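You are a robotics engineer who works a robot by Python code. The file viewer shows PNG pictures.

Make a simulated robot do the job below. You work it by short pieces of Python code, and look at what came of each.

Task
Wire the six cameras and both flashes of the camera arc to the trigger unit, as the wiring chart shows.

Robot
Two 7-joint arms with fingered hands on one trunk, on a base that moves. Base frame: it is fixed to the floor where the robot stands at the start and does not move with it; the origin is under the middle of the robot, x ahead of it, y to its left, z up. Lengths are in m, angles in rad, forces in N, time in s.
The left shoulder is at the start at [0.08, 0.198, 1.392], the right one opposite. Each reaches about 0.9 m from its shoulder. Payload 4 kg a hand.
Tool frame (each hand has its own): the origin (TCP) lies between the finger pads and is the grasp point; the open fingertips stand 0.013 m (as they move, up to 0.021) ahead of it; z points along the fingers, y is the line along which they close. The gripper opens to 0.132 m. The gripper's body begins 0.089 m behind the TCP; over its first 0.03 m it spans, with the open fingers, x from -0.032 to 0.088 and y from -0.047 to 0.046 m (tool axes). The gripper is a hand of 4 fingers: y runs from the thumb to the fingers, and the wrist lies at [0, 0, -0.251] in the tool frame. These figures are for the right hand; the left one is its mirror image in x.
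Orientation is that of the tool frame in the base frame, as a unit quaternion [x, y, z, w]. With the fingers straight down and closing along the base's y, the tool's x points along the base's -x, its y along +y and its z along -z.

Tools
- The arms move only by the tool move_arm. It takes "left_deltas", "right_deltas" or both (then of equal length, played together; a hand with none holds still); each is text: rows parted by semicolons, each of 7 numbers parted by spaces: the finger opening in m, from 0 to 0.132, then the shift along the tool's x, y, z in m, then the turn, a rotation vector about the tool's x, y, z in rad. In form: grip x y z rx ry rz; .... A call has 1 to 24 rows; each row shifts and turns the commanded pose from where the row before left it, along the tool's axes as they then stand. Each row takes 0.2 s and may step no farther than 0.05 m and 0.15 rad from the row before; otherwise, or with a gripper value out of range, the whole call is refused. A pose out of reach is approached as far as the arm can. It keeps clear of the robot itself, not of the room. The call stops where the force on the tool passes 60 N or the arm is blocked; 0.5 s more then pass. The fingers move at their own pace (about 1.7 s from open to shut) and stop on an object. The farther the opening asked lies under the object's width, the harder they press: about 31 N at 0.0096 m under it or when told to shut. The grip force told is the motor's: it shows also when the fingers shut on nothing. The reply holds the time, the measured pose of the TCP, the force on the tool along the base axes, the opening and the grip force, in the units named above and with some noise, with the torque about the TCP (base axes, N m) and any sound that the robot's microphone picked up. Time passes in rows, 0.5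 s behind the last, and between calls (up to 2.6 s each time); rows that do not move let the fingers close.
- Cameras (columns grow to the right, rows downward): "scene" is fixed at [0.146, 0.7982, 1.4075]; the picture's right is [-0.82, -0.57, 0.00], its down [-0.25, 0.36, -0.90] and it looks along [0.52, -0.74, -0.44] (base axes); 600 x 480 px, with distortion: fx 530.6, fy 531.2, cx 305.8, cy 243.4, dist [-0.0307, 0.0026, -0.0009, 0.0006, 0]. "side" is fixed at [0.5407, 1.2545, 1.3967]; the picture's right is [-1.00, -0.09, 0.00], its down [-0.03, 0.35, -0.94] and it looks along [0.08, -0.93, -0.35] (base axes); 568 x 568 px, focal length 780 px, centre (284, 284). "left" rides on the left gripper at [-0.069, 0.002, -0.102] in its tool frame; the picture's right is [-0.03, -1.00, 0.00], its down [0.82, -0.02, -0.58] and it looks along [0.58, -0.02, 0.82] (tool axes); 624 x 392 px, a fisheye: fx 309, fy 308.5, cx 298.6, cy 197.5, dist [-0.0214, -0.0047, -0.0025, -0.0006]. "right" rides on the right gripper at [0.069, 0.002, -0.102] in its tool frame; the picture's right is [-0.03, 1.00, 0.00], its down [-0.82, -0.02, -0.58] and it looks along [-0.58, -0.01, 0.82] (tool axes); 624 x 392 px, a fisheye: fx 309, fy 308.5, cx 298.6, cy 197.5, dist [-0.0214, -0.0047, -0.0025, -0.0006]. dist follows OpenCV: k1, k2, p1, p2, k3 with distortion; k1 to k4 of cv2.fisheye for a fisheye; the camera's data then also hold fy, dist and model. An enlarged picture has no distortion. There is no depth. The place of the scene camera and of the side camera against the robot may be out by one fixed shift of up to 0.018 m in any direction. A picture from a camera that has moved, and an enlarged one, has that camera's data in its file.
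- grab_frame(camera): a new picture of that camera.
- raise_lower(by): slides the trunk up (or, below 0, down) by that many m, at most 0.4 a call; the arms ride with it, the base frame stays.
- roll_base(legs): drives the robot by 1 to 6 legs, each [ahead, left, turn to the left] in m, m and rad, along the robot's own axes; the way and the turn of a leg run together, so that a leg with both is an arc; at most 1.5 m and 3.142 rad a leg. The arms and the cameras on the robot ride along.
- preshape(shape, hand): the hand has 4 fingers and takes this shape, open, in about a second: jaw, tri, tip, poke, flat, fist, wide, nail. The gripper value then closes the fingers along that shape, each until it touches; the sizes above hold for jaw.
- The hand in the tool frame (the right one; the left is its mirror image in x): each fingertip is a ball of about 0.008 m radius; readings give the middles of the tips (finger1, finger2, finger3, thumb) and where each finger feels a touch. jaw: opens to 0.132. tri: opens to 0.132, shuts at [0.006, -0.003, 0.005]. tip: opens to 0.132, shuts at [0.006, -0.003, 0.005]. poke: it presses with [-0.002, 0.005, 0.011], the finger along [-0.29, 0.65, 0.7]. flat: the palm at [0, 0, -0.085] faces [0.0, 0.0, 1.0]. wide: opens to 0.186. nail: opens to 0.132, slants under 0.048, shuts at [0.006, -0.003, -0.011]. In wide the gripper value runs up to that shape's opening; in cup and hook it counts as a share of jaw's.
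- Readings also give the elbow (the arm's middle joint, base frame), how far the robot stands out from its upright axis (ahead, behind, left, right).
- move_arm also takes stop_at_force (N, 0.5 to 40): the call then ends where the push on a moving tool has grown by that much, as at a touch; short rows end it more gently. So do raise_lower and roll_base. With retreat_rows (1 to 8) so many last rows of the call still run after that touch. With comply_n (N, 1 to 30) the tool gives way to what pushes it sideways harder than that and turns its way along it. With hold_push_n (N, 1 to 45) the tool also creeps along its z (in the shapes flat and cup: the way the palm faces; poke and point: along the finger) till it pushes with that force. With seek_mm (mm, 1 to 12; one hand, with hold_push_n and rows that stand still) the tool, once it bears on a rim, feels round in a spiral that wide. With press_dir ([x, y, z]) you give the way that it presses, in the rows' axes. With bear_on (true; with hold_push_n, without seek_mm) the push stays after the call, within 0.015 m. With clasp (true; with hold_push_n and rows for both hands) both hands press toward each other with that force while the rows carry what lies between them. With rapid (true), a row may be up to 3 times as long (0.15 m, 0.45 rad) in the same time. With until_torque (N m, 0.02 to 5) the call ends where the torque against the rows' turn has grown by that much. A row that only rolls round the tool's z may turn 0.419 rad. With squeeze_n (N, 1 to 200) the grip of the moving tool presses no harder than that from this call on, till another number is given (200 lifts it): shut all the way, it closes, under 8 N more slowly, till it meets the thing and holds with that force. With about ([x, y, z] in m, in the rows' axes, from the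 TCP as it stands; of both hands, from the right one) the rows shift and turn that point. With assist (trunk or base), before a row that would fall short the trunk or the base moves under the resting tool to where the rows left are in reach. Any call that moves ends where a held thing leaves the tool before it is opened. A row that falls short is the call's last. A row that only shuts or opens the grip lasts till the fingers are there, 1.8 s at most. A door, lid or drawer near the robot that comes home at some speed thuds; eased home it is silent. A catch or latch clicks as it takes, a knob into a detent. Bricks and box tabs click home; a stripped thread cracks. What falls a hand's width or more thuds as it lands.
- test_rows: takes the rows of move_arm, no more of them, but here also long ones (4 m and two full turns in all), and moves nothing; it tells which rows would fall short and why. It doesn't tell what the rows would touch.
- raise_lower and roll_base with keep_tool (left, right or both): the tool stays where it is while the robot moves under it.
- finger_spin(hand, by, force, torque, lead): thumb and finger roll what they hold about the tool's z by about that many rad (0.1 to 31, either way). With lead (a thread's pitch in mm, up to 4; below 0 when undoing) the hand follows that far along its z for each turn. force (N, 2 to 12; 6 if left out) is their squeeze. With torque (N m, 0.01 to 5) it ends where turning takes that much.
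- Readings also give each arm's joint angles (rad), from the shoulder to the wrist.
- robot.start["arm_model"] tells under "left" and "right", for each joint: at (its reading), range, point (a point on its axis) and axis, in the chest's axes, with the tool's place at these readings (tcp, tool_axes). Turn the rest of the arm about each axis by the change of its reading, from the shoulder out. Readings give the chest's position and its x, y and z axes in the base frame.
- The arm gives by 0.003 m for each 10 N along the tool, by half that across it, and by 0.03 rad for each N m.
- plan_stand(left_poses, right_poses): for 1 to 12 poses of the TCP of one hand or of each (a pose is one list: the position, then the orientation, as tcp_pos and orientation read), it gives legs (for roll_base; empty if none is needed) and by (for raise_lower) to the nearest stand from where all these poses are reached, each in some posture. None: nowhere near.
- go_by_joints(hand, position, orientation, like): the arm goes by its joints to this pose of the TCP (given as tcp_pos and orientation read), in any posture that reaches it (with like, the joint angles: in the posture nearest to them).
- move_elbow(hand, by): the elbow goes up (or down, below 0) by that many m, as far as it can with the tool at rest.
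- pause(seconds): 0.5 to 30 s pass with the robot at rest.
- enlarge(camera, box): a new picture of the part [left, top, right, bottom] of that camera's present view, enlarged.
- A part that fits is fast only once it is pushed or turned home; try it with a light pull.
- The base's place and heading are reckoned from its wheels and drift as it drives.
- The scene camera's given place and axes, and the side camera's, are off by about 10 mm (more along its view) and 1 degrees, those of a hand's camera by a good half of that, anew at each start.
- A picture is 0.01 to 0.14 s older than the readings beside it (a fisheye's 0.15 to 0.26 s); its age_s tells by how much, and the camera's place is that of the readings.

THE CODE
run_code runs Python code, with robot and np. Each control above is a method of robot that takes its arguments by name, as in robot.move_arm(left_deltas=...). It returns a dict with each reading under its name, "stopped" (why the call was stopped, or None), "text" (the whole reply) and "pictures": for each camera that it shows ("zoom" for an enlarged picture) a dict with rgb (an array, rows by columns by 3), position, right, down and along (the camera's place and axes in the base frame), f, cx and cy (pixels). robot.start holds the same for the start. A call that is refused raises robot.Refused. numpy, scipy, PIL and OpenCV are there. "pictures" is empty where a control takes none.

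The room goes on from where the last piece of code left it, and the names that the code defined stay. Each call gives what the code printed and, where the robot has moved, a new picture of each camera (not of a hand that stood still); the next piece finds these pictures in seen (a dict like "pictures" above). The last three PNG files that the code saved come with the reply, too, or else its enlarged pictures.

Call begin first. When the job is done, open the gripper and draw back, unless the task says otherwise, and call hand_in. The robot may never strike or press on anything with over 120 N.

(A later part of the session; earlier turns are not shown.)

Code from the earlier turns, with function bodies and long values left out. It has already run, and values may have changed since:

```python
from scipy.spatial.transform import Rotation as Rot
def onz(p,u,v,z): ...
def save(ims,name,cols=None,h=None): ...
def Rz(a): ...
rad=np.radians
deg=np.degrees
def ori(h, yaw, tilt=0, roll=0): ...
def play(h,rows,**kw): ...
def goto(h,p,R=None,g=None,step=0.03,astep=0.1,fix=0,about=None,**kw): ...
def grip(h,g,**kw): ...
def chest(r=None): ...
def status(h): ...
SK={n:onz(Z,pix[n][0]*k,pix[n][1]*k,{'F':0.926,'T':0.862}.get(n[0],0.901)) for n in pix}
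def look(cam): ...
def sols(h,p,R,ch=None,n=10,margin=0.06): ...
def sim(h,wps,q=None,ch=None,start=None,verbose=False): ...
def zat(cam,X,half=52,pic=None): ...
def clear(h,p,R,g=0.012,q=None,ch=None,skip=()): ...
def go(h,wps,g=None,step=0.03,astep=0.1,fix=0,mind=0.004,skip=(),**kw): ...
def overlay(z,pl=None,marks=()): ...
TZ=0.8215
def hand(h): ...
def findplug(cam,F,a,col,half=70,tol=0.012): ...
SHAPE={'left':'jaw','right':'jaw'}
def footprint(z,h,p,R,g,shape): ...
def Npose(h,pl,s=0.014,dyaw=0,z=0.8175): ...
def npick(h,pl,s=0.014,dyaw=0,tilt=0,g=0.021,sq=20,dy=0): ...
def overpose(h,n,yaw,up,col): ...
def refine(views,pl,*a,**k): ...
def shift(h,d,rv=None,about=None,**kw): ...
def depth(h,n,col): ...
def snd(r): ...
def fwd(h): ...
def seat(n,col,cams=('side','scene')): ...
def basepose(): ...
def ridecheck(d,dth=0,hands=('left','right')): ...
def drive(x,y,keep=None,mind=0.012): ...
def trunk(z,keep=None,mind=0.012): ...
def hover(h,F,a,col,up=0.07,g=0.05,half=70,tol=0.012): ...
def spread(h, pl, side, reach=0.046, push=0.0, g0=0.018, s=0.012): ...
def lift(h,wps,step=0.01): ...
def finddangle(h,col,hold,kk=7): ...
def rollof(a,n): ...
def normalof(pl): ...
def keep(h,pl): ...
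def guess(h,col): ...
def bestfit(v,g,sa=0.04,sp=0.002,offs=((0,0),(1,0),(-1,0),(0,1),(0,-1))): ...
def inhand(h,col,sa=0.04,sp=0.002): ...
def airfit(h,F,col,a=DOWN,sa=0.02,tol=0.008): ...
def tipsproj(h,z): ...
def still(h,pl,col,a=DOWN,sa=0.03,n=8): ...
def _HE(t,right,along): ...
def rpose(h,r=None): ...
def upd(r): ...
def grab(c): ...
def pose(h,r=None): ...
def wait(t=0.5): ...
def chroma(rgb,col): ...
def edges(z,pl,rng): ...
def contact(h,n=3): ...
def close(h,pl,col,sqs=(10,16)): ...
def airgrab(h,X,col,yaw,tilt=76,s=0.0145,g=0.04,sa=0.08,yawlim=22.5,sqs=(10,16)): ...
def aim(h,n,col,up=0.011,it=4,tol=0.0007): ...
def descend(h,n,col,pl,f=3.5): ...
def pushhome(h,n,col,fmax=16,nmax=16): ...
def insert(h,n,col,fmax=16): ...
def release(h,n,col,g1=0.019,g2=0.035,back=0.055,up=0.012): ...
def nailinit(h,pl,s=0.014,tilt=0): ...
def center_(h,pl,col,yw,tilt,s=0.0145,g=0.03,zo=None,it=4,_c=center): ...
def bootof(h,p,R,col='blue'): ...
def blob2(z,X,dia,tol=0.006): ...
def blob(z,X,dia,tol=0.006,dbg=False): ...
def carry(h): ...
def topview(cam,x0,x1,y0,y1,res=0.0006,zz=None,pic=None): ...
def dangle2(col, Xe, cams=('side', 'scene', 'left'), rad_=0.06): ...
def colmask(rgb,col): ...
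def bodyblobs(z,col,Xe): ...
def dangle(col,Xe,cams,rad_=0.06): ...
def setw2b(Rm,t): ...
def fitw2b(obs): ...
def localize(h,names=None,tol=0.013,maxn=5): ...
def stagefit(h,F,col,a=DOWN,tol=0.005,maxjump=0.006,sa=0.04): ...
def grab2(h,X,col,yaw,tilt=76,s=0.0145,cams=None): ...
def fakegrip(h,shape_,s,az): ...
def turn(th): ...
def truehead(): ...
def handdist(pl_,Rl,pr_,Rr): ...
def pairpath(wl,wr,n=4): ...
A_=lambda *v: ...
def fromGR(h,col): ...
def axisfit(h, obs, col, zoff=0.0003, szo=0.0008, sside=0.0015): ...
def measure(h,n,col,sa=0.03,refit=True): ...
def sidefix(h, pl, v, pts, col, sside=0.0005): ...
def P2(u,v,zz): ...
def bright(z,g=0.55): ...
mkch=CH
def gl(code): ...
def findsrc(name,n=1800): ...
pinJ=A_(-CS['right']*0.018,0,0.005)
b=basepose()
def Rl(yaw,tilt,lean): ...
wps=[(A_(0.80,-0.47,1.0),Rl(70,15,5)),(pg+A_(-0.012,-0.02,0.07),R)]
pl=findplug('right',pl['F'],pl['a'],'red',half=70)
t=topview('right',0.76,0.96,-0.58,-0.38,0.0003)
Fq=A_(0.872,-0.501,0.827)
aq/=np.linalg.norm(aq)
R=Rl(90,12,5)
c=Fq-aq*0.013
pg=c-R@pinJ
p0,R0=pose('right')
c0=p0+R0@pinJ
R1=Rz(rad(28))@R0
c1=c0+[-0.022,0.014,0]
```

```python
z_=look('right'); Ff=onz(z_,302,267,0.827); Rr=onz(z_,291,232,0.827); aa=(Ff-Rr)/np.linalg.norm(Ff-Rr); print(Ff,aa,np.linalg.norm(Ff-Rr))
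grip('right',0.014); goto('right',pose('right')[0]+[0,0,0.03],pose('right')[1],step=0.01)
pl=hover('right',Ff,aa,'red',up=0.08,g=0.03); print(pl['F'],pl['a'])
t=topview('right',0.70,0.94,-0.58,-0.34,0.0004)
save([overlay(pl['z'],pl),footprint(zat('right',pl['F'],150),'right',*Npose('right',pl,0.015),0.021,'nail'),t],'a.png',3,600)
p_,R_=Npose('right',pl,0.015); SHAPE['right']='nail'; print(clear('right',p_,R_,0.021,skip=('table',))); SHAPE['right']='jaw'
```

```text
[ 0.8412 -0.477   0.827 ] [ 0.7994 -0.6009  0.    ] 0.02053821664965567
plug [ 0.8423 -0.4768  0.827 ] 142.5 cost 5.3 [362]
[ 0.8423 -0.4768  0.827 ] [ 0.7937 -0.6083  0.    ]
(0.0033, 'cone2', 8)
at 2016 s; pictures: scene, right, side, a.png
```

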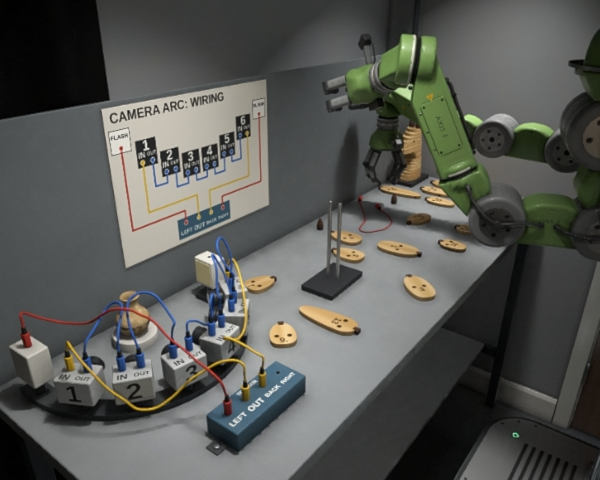

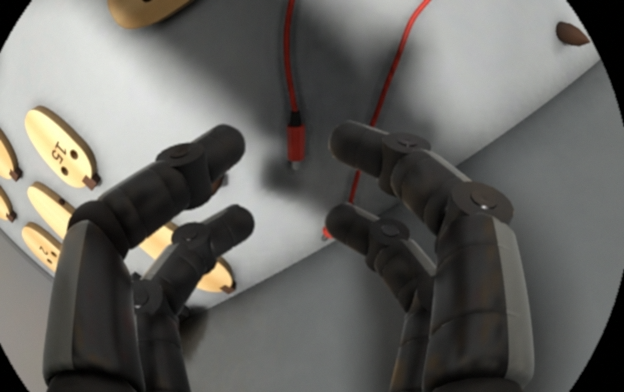

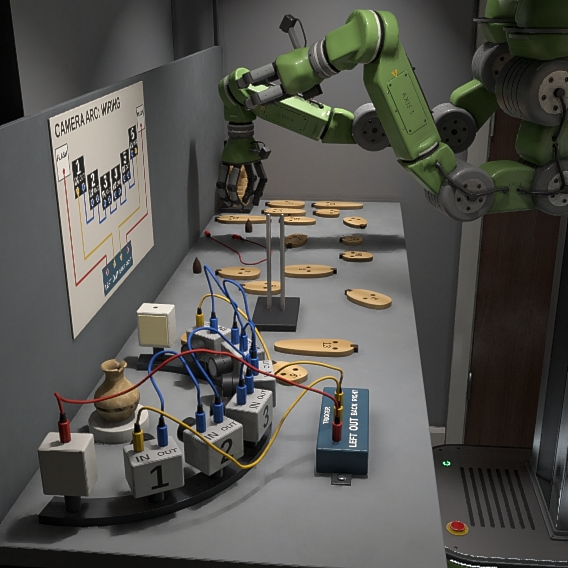

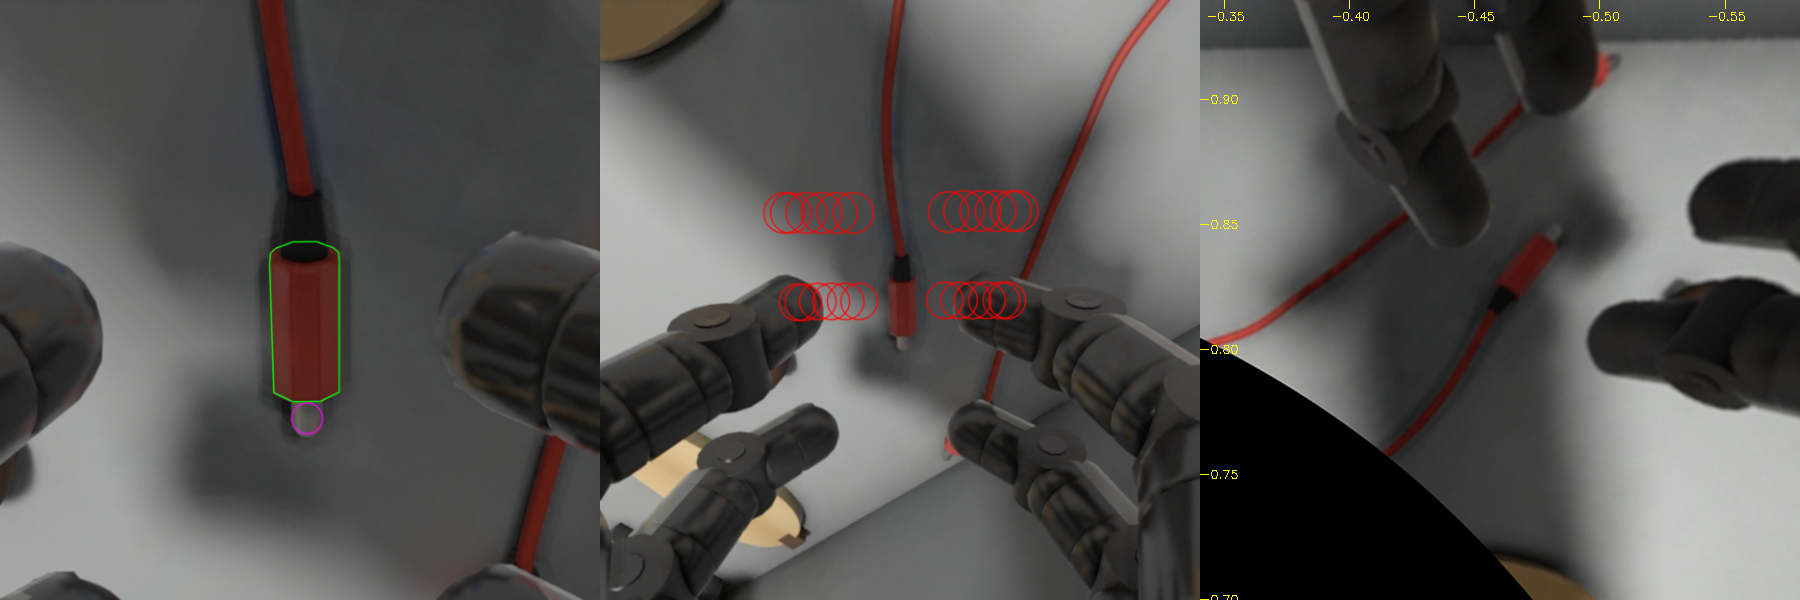

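```python
a_=pl['a']; yaw=deg(np.arctan2(-a_[1],-a_[0])); R=ori('right',yaw-6,8)
c=pl['F']-a_*0.012; c[2]=TZ+0.011; pg=c-R@pinJ
print(clear('right',pg,R,0.005,skip=('table',)))
go('right',[(pg+[0,0,0.035],R),(pg+[0,0,0.011],R)],g=0.005,step=0.012,fix=2,mind=-0.003); grip('right',0.005)
goto('right',pg-[0,0,0.003],R,step=0.001,stop_at_force=1.5); hand('right')
R0=pose('right')[1]; d_=R0.T@(A_(-0.016,0.016,0)/8)
play('right',[[0.005,0,0,0,0,0,0]]*2+[[0.005,*d_,0,0,0]]*8,hold_push_n=2.0,press_dir=(R0.T@[0,0,-1.]).tolist()); hand('right')
goto('right',pose('right')[0]+[0,0,0.002],pose('right')[1]); grip('right',0.014); goto('right',pose('right')[0]+[0,0,0.03],pose('right')[1],step=0.01)
pl=hover('right',pl['F']+[-0.015,0.015,0],a_,'red',up=0.08,g=0.03); print(pl['F'],pl['a'])
t=topview('right',0.70,0.94,-0.58,-0.34,0.0004)
save([overlay(pl['z'],pl),footprint(zat('right',pl['F'],150),'right',*Npose('right',pl,0.015),0.021,'nail'),zat('side',A_(0.81,-0.44,0.85),55)],'a.png',3,600)
p_,R_=Npose('right',pl,0.015); SHAPE['right']='nail'; print(clear('right',p_,R_,0.021,skip=('table',))); SHAPE['right']='jaw'
```

```text
(0.0098, 'cone2', 6)
STOPPED stopped in row 12 (right hand): the force on the tool changed by as much as was asked; the commanded pose now lies on the row's line, as far along as the tool got
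off target right [0.0042 0.0054]
right w 0.0055 f 0.0 tips [[-0.0183, 0.0097, 0.0059], [-0.0183, -0.0114, 0.0047]] touch [None, None, [-0.0195, -0.0055, 0.0099], None] F [0.0, 0.3, 0.5]
right w 0.0057 f 0.0 tips [[-0.0178, 0.0113, 0.0043], [-0.0183, -0.0114, 0.0047]] touch [None, [-0.0203, 0.0059, 0.0112], [-0.0196, -0.0064, 0.01], None] F [0.3, -0.8, 1.8]
plug [ 0.828  -0.4604  0.827 ] 143.8 cost 4.3 [358]
[ 0.828  -0.4604  0.827 ] [ 0.8066 -0.5911  0.    ]
(0.0237, 'cone2', 8)
at 2029 s; pictures: scene, right, side, a.png
```

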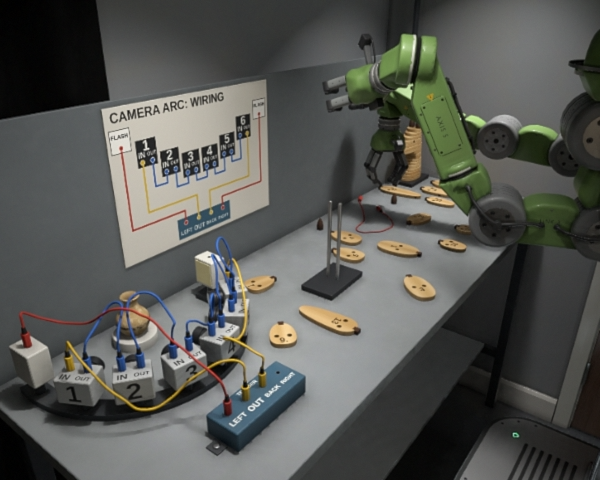

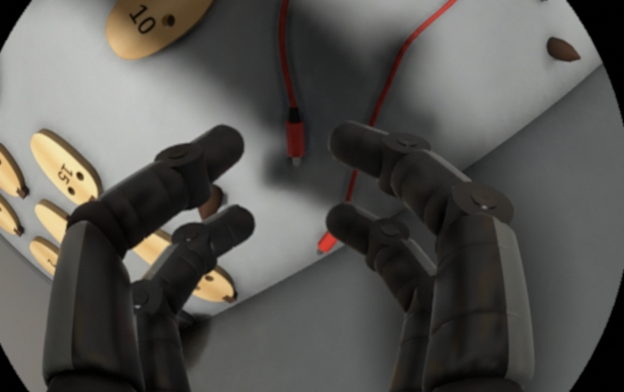

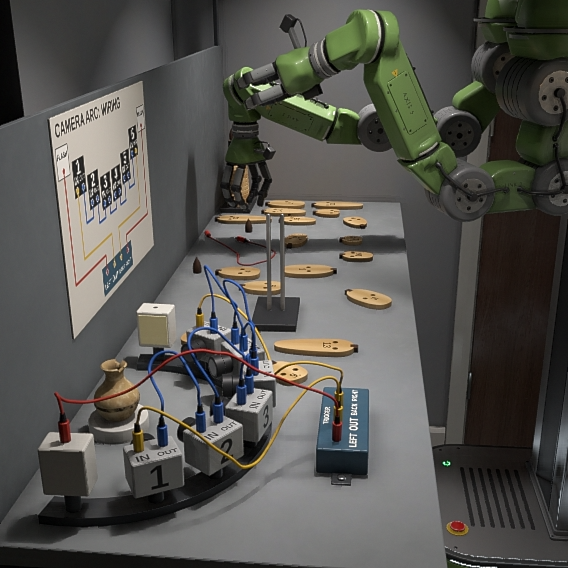

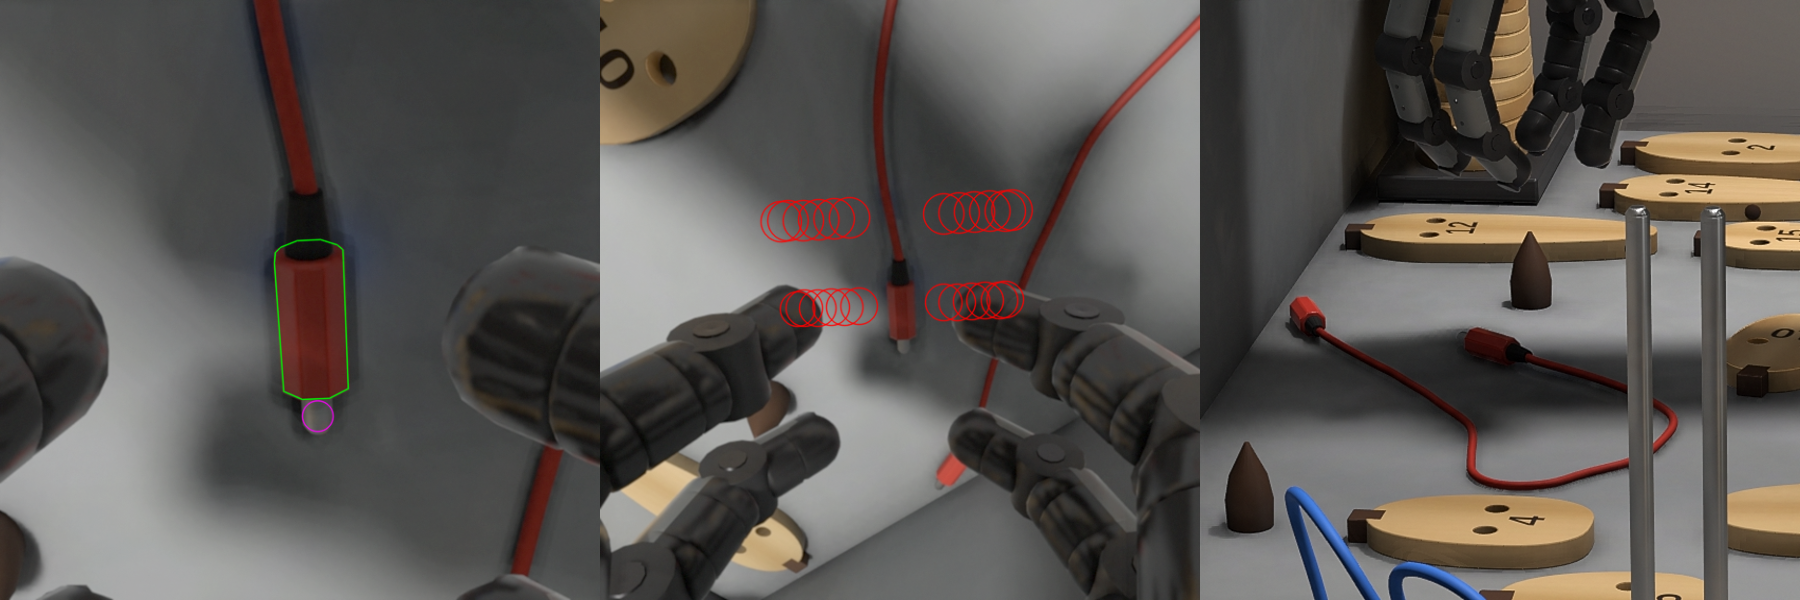

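```python
npick('right',pl,s=0.015,dyaw=2)
im=nailinit('right',pl,0.015)
plg=fromGR('right','red')
save([im,overlay(zat('side',plg['F'],35),plg),look('right')],'a.png',3,500)
```

```text
at [ 0.8018 -0.4412  0.8246] want [ 0.801  -0.4414  0.8175]
down [ 0.8022 -0.4427  0.8174] [-2.2, 0.4, 3.8] [None, [-0.0174, 0.0157, -0.003], [-0.0174, -0.0157, -0.0027], [0.0177, -0.018, -0.0026]]
right w 0.0019 f 4.7 tips [[-0.0177, 0.0119, -0.0117], [-0.018, -0.0122, -0.0107]] touch [[0.0182, 0.0054, -0.0036], [-0.0183, 0.0054, -0.011], [-0.0185, -0.0065, -0.0102], [0.0177, -0.0081, -0.0031]] F [0.05, -0.03, 4.16]
right w 0.0017 f 4.7 tips [[-0.0177, 0.0119, -0.0117], [-0.018, -0.0122, -0.0107]] touch [None, [-0.0176, 0.0052, -0.0112], [-0.0183, -0.0057, -0.0103], None] F [0.0, -0.4, 0.3]
right w 0.0013 f 20.4 tips [[-0.0181, 0.0102, -0.0123], [-0.0178, -0.0113, -0.0118]] touch [None, [-0.0176, 0.0052, -0.0125], [-0.0179, -0.0061, -0.0114], None] F [0.19, -0.27, 0.23]
right F [ 0.8278 -0.4595  0.8523] tilt 94.0 a [ 0.825 -0.56   0.07 ] roll 44 cost 24.2 [121] | s 15.7 off [-0.  -0.8  0.4] at [-0.998  0.001 -0.069]
   good 101
at 2046 s; pictures: scene, right, side, a.png
```

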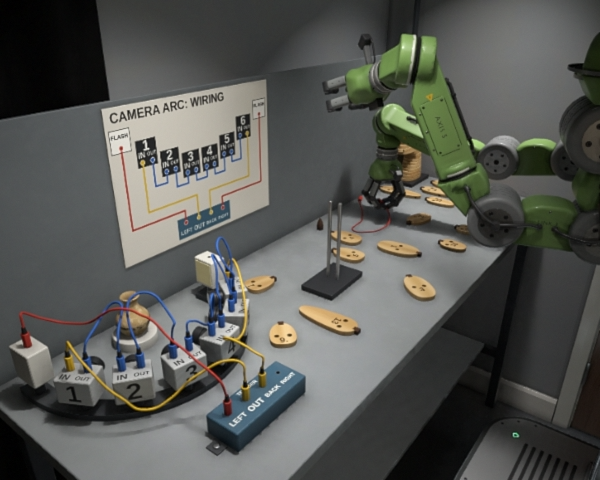

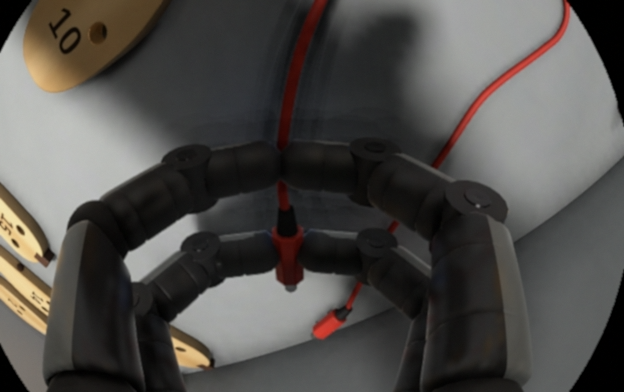

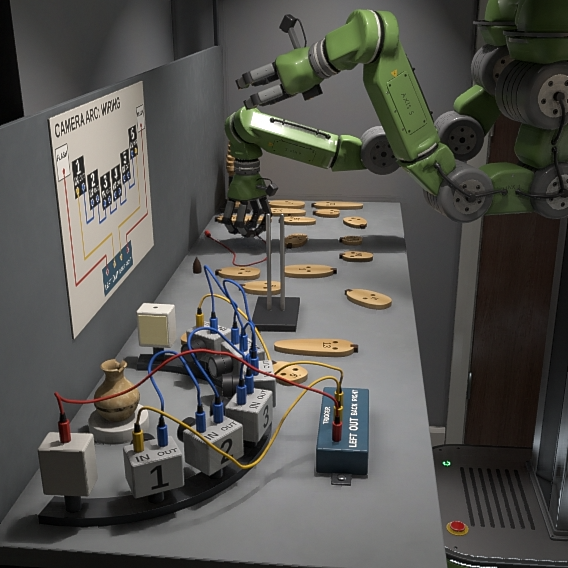

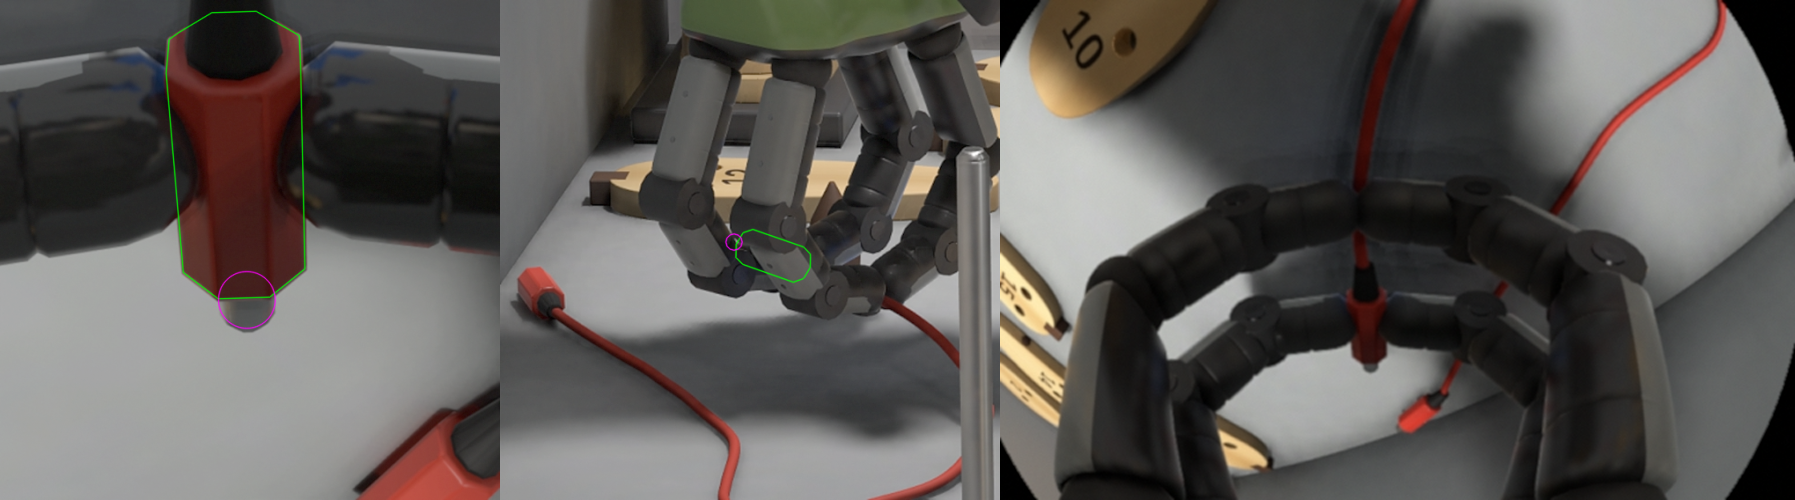

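```python
wps=[(A_(0.805,-0.43,0.92),ori('right',138,3)),(A_(0.81,-0.41,1.0),ori('right',115,10)),(A_(0.82,-0.40,1.08),ori('right',85,25))]
print(sim('right',wps,verbose=True)[:2])
lift('right',wps,step=0.01)
save([zat('side',A_(0.82,-0.42,0.95),80),zat('scene',A_(0.82,-0.42,0.95),80)],'a.png',2,650)
```

```text
0.0 [-0.11  0.69  0.83  0.38  1.02 -2.49  0.29]
   0.0 [-0.09  0.91  0.87  0.12  1.22 -2.56  0.78]
   0.0 [ 0.01  0.92  1.    0.12  1.49 -2.55  1.32]
(np.float64(0.0), np.float64(0.11))
right w 0.0012 f 19.8 tips [[-0.0181, 0.0102, -0.0123], [-0.0178, -0.0113, -0.0118]] touch [None, [-0.0177, 0.0051, -0.012], [-0.0186, -0.0066, -0.0125], None] F [0.7, -0.7, -0.3]
at 2056 s; pictures: scene, right, side, a.png
```

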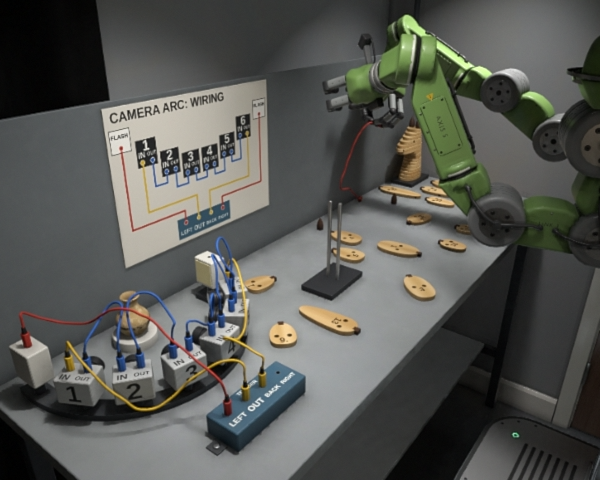

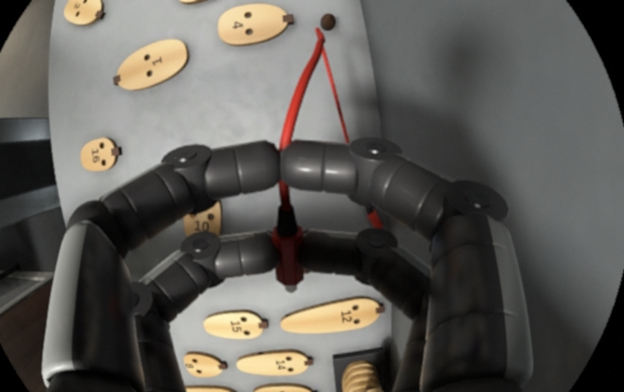

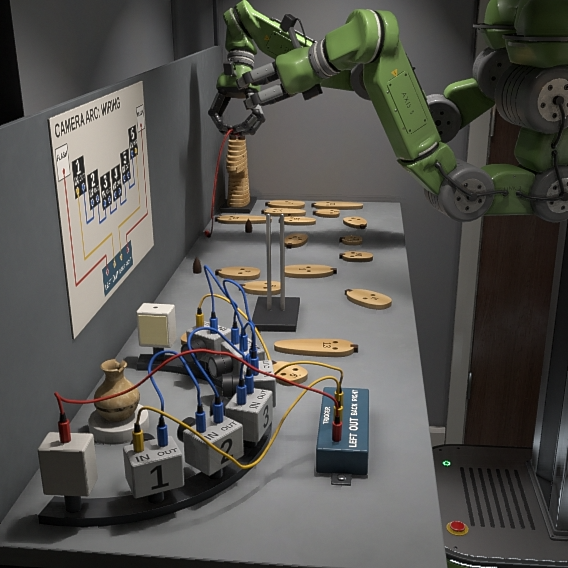

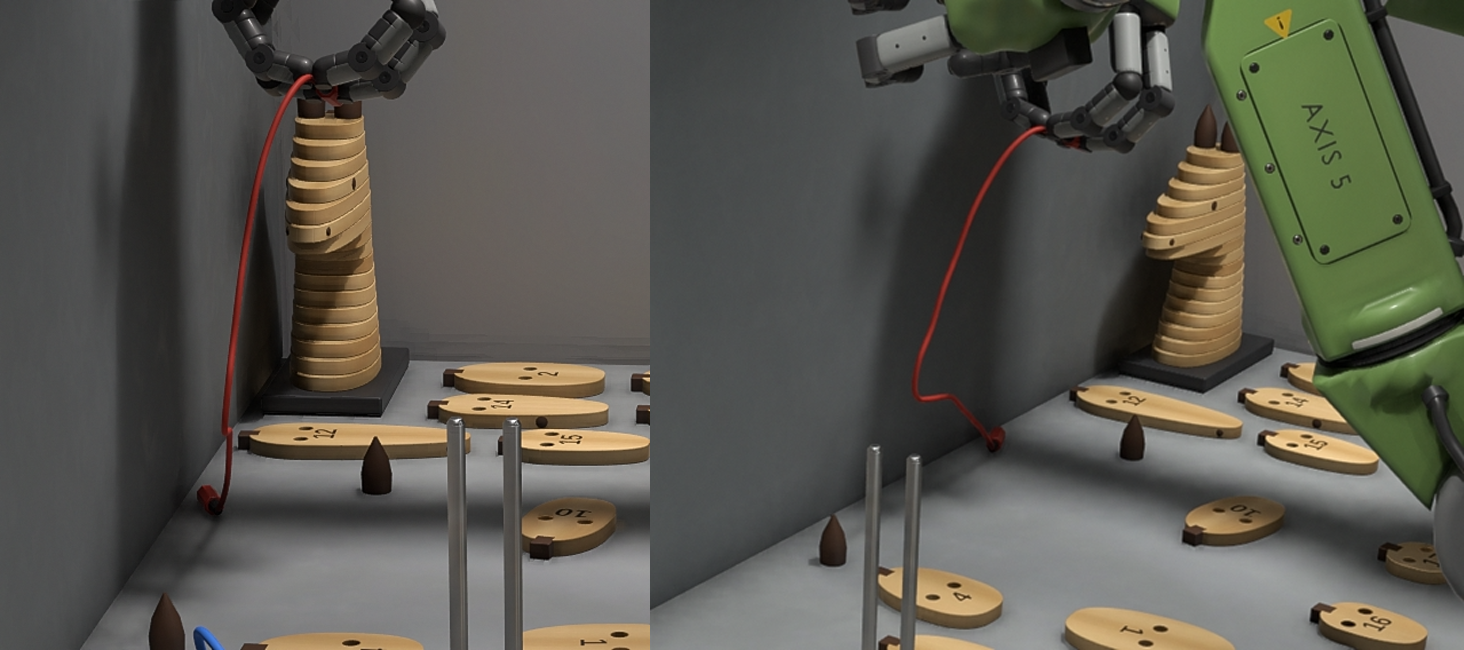

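```python
trunk(1.33,keep='right')
wps=[(A_(0.835,-0.44,1.16),ori('right',65,40)),(A_(0.835,-0.455,1.22),ori('right',52,52)),(A_(0.83,-0.455,1.28),ori('right',42,60))]
print(sim('right',wps,verbose=True)[:2])
lift('right',wps,step=0.008); wait(1)
save([zat('side',A_(0.82,-0.42,1.02),110),zat('scene',A_(0.82,-0.42,1.0),100)],'a.png',2,650)
```

```text
chest [0.1599, -0.3225, 1.32] None
   0.0 [ 0.16  0.53  1.12  0.47  1.51 -2.27  1.4 ]
   0.0 [ 0.23  0.36  1.24  0.69  1.51 -2.11  1.54]
   0.0 [ 0.22  0.26  1.31  0.88  1.42 -1.99  1.69]
(np.float64(0.0), np.float64(0.07))
right w 0.0012 f 19.9 tips [[-0.0181, 0.0102, -0.0123], [-0.0178, -0.0113, -0.0118]] touch [None, [-0.0174, 0.0048, -0.0121], [-0.0184, -0.0068, -0.0119], None] F [-0.2, 0.3, -0.7]
at 2072 s; pictures: scene, right, left, side, a.png
```

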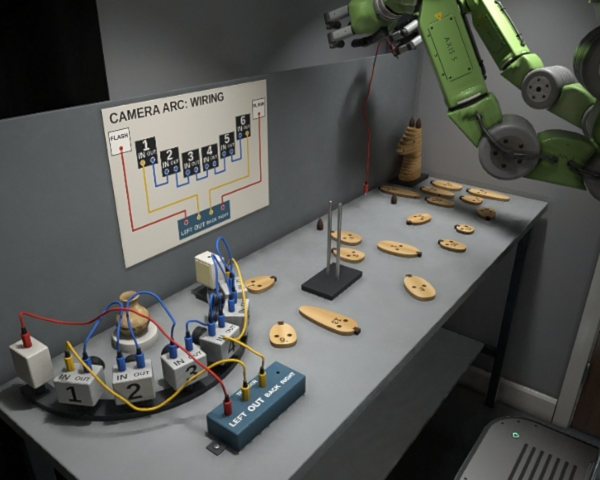

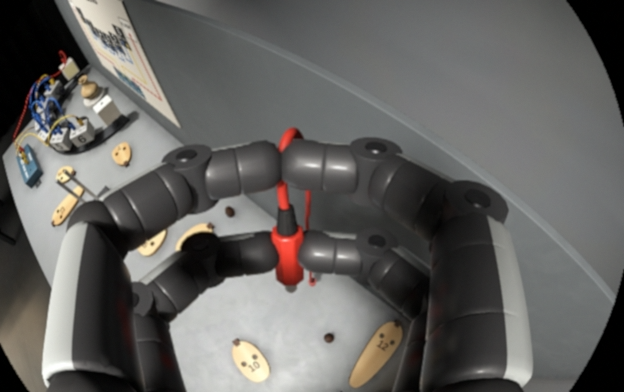

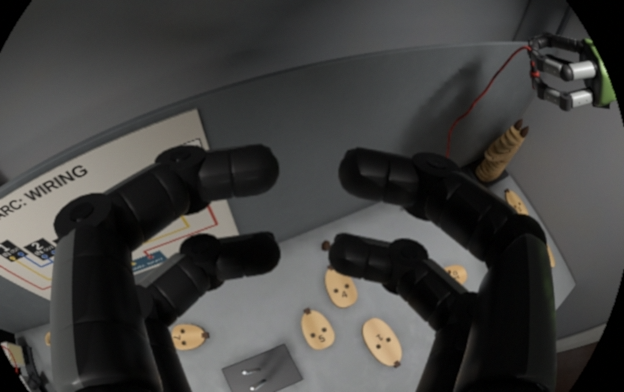

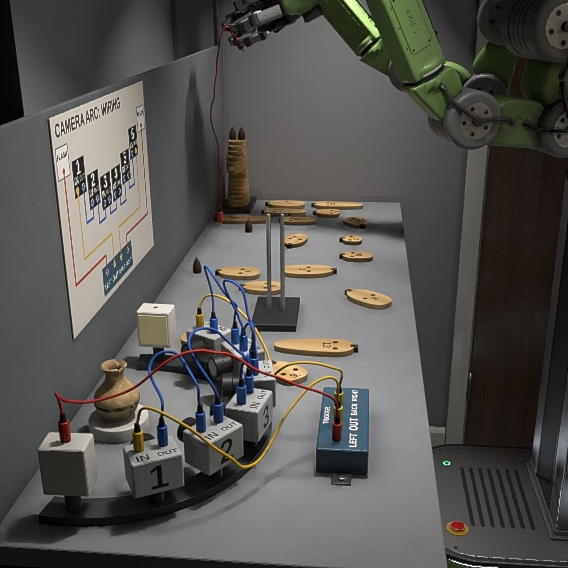

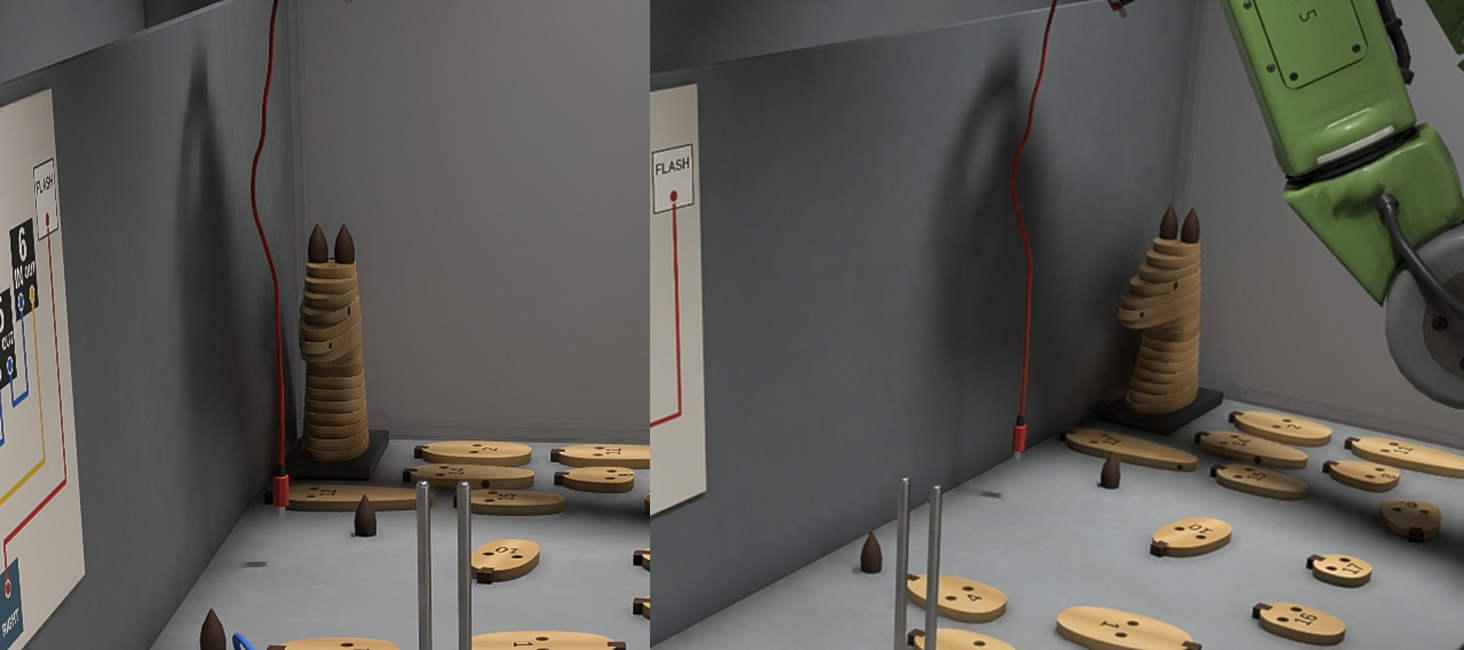

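```python
b=basepose()
wl=[(A_(b[0]+0.52,b[1]+0.36,1.33),ori('left',-12,60)),(A_(b[0]+0.50,b[1]+0.48,1.30),ori('left',0,55))]
print(sim('left',wl,verbose=True)[:2]); go('left',wl,step=0.025)
wps=[(A_(0.80,-0.45,1.33),ori('right',36,68)),(A_(0.755,-0.44,1.36),ori('right',30,74))]
print(sim('right',wps,verbose=True)[:2])
lift('right',wps,step=0.01)
pl=inhand('right','red'); im=overlay(pl['z'],pl)
drive(-0.10,-0.325); wait(3)
print(basepose()); status('right')
save([im,look('side')],'a.png',2,500)
```

```text
0.0 [ 0.7   0.01  1.53  1.25  1.7  -2.37  2.16]
   0.0 [ 0.88  0.11  1.45  1.12  1.63 -2.37  2.08]
(np.float64(0.0), np.float64(0.12))
   0.0 [ 0.22  0.12  1.45  1.04  1.36 -1.91  1.8 ]
   0.0 [ 0.17 -0.02  1.45  1.36  1.26 -1.91  1.97]
(np.float64(0.0), np.float64(0.17))
right w 0.0012 f 19.8 tips [[-0.0181, 0.0102, -0.0123], [-0.0178, -0.0113, -0.0118]] touch [None, [-0.0182, 0.0054, -0.0115], [-0.0183, -0.0056, -0.0123], None] F [-1.4, 0.0, -0.5]
right F [ 0.7356 -0.4511  1.3305] tilt 21.0 a [-0.308 -0.182 -0.934] roll 15 cost 32.8 [120] | s 15.5 off [-0.  -0.8  0.2] at [-0.997  0.002 -0.08 ]
   good 96
base [-0.0944, -0.3281, 0.036] None
[-0.0949 -0.3282  0.036 ]
right p [0.4996, -0.4421, 1.359] q [0.173, -0.168, 1.679, 1.196, 1.21, -1.82, 1.878] F [-0.3, 0.3, -0.4] w 0.0012 20.2 elbow [0.1298, -0.5406, 1.1709] chest [-0.0959, -0.3269, 1.3087]
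at 2091 s; pictures: scene, right, left, side, a.png
```

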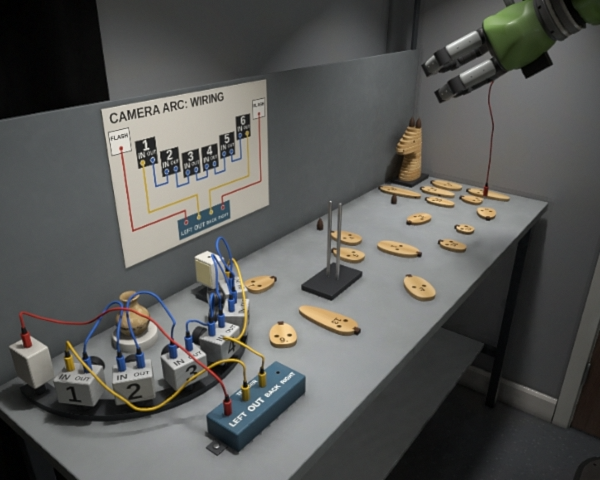

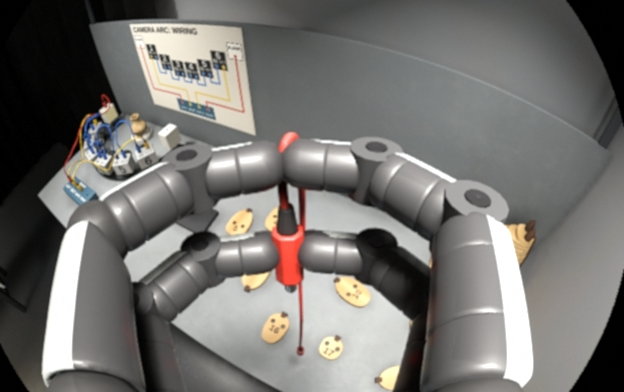

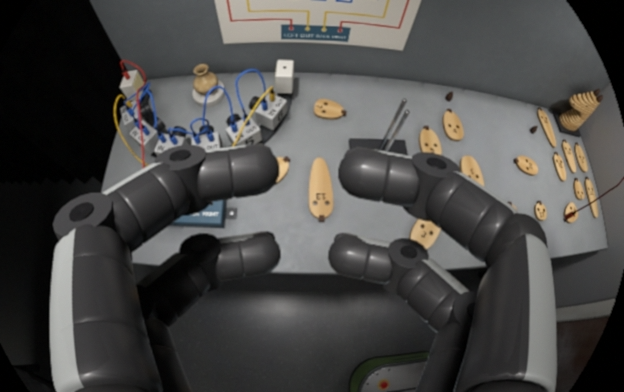

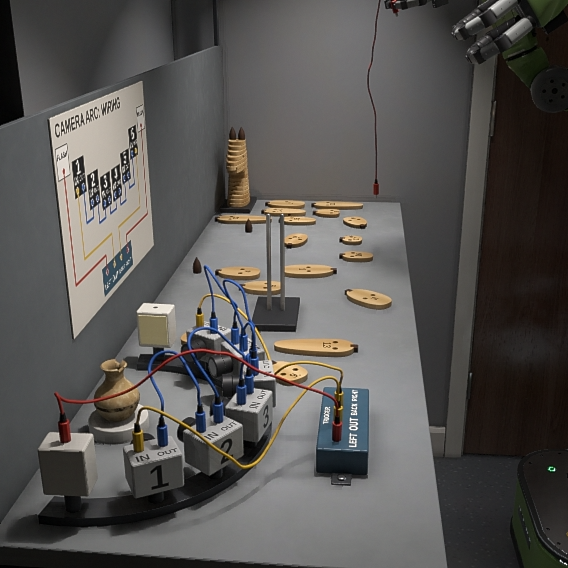

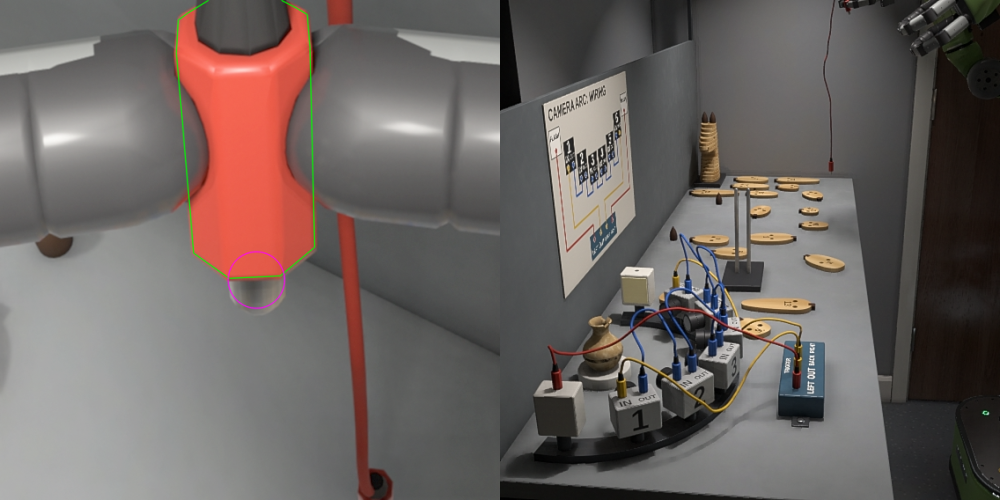

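```python
keep('right',pl)
drive(-0.10,-0.05); wait(2)
print(localize('left',['FR','TR'],tol=0.02)); print({k:np.round(SK[k],4) for k in ['FR','TR']},truehead(),basepose())
for yaw in [60,68,75,82]:
  p,R=overpose('right','FR',yaw,-0.009,'red')[:2]
  for (bx,by,cz) in [(0.15,-0.05,1.22),(0.15,-0.05,1.28),(0.155,-0.12,1.25),(0.155,0.02,1.25)]:
    ch=mkch(bx,by,cz); s=sols('right',p,R,ch=ch)
    print(yaw,(bx,by,cz),[ (np.round(q,2),clear('right',p,R,0.012,q=q,ch=ch,skip=('FR',))) for q in s[:1]])
zs=[overlay(zat('left',SK[n],30),None,[SK[n]]) for n in ['FR','TR']]
save(zs+[topview('left',0.38,0.92,-0.05,0.40,0.0008)],'a.png',3,560)
```

```text
base [-0.1036, -0.0514, 0.039] None
localize ['TR', 'FR'] shift mm [-5.6 -2.2  0. ] rot 0.64 res 0.06 total rot 2.8
True
{'FR': array([0.8337, 0.1992, 0.9211]), 'TR': array([0.5408, 0.3251, 0.8575])} -0.009931750618485537 [-0.1036 -0.0516  0.039 ]
60 (0.15, -0.05, 1.22) [(array([-0.46,  0.51,  0.38,  0.59,  2.02, -0.71, -0.08]), (-0.0392, 'rods', 80))]
60 (0.15, -0.05, 1.28) [(array([-0.46,  0.77, -0.04,  0.54,  2.3 , -0.81, -0.37]), (-0.0392, 'rods', 80))]
60 (0.155, -0.12, 1.25) []
60 (0.155, 0.02, 1.25) [(array([-0.34,  0.36,  0.46,  0.64,  2.04, -0.86, -0.03]), (-0.0392, 'rods', 80))]
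68 (0.15, -0.05, 1.22) [(array([-0.41,  0.7 ,  0.18,  0.54,  2.07, -0.94, -0.03]), (-0.0148, 'rods', 79))]
68 (0.15, -0.05, 1.28) []
68 (0.155, -0.12, 1.25) []
68 (0.155, 0.02, 1.25) [(array([-0.29,  0.54,  0.29,  0.58,  2.09, -1.08,  0.03]), (-0.0195, 'rods', 79))]
75 (0.15, -0.05, 1.22) [(array([-0.37,  1.11, -0.21,  0.33,  2.22, -1.19, -0.13]), (0.0032, 'rods', 79))]
75 (0.15, -0.05, 1.28) []
75 (0.155, -0.12, 1.25) []
75 (0.155, 0.02, 1.25) [(array([-0.26,  0.78,  0.07,  0.46,  2.16, -1.29,  0.03]), (-0.0019, 'rods', 78))]
82 (0.15, -0.05, 1.22) []
82 (0.15, -0.05, 1.28) []
82 (0.155, -0.12, 1.25) []
82 (0.155, 0.02, 1.25) []
at 2107 s; pictures: scene, right, left, side, a.png
```

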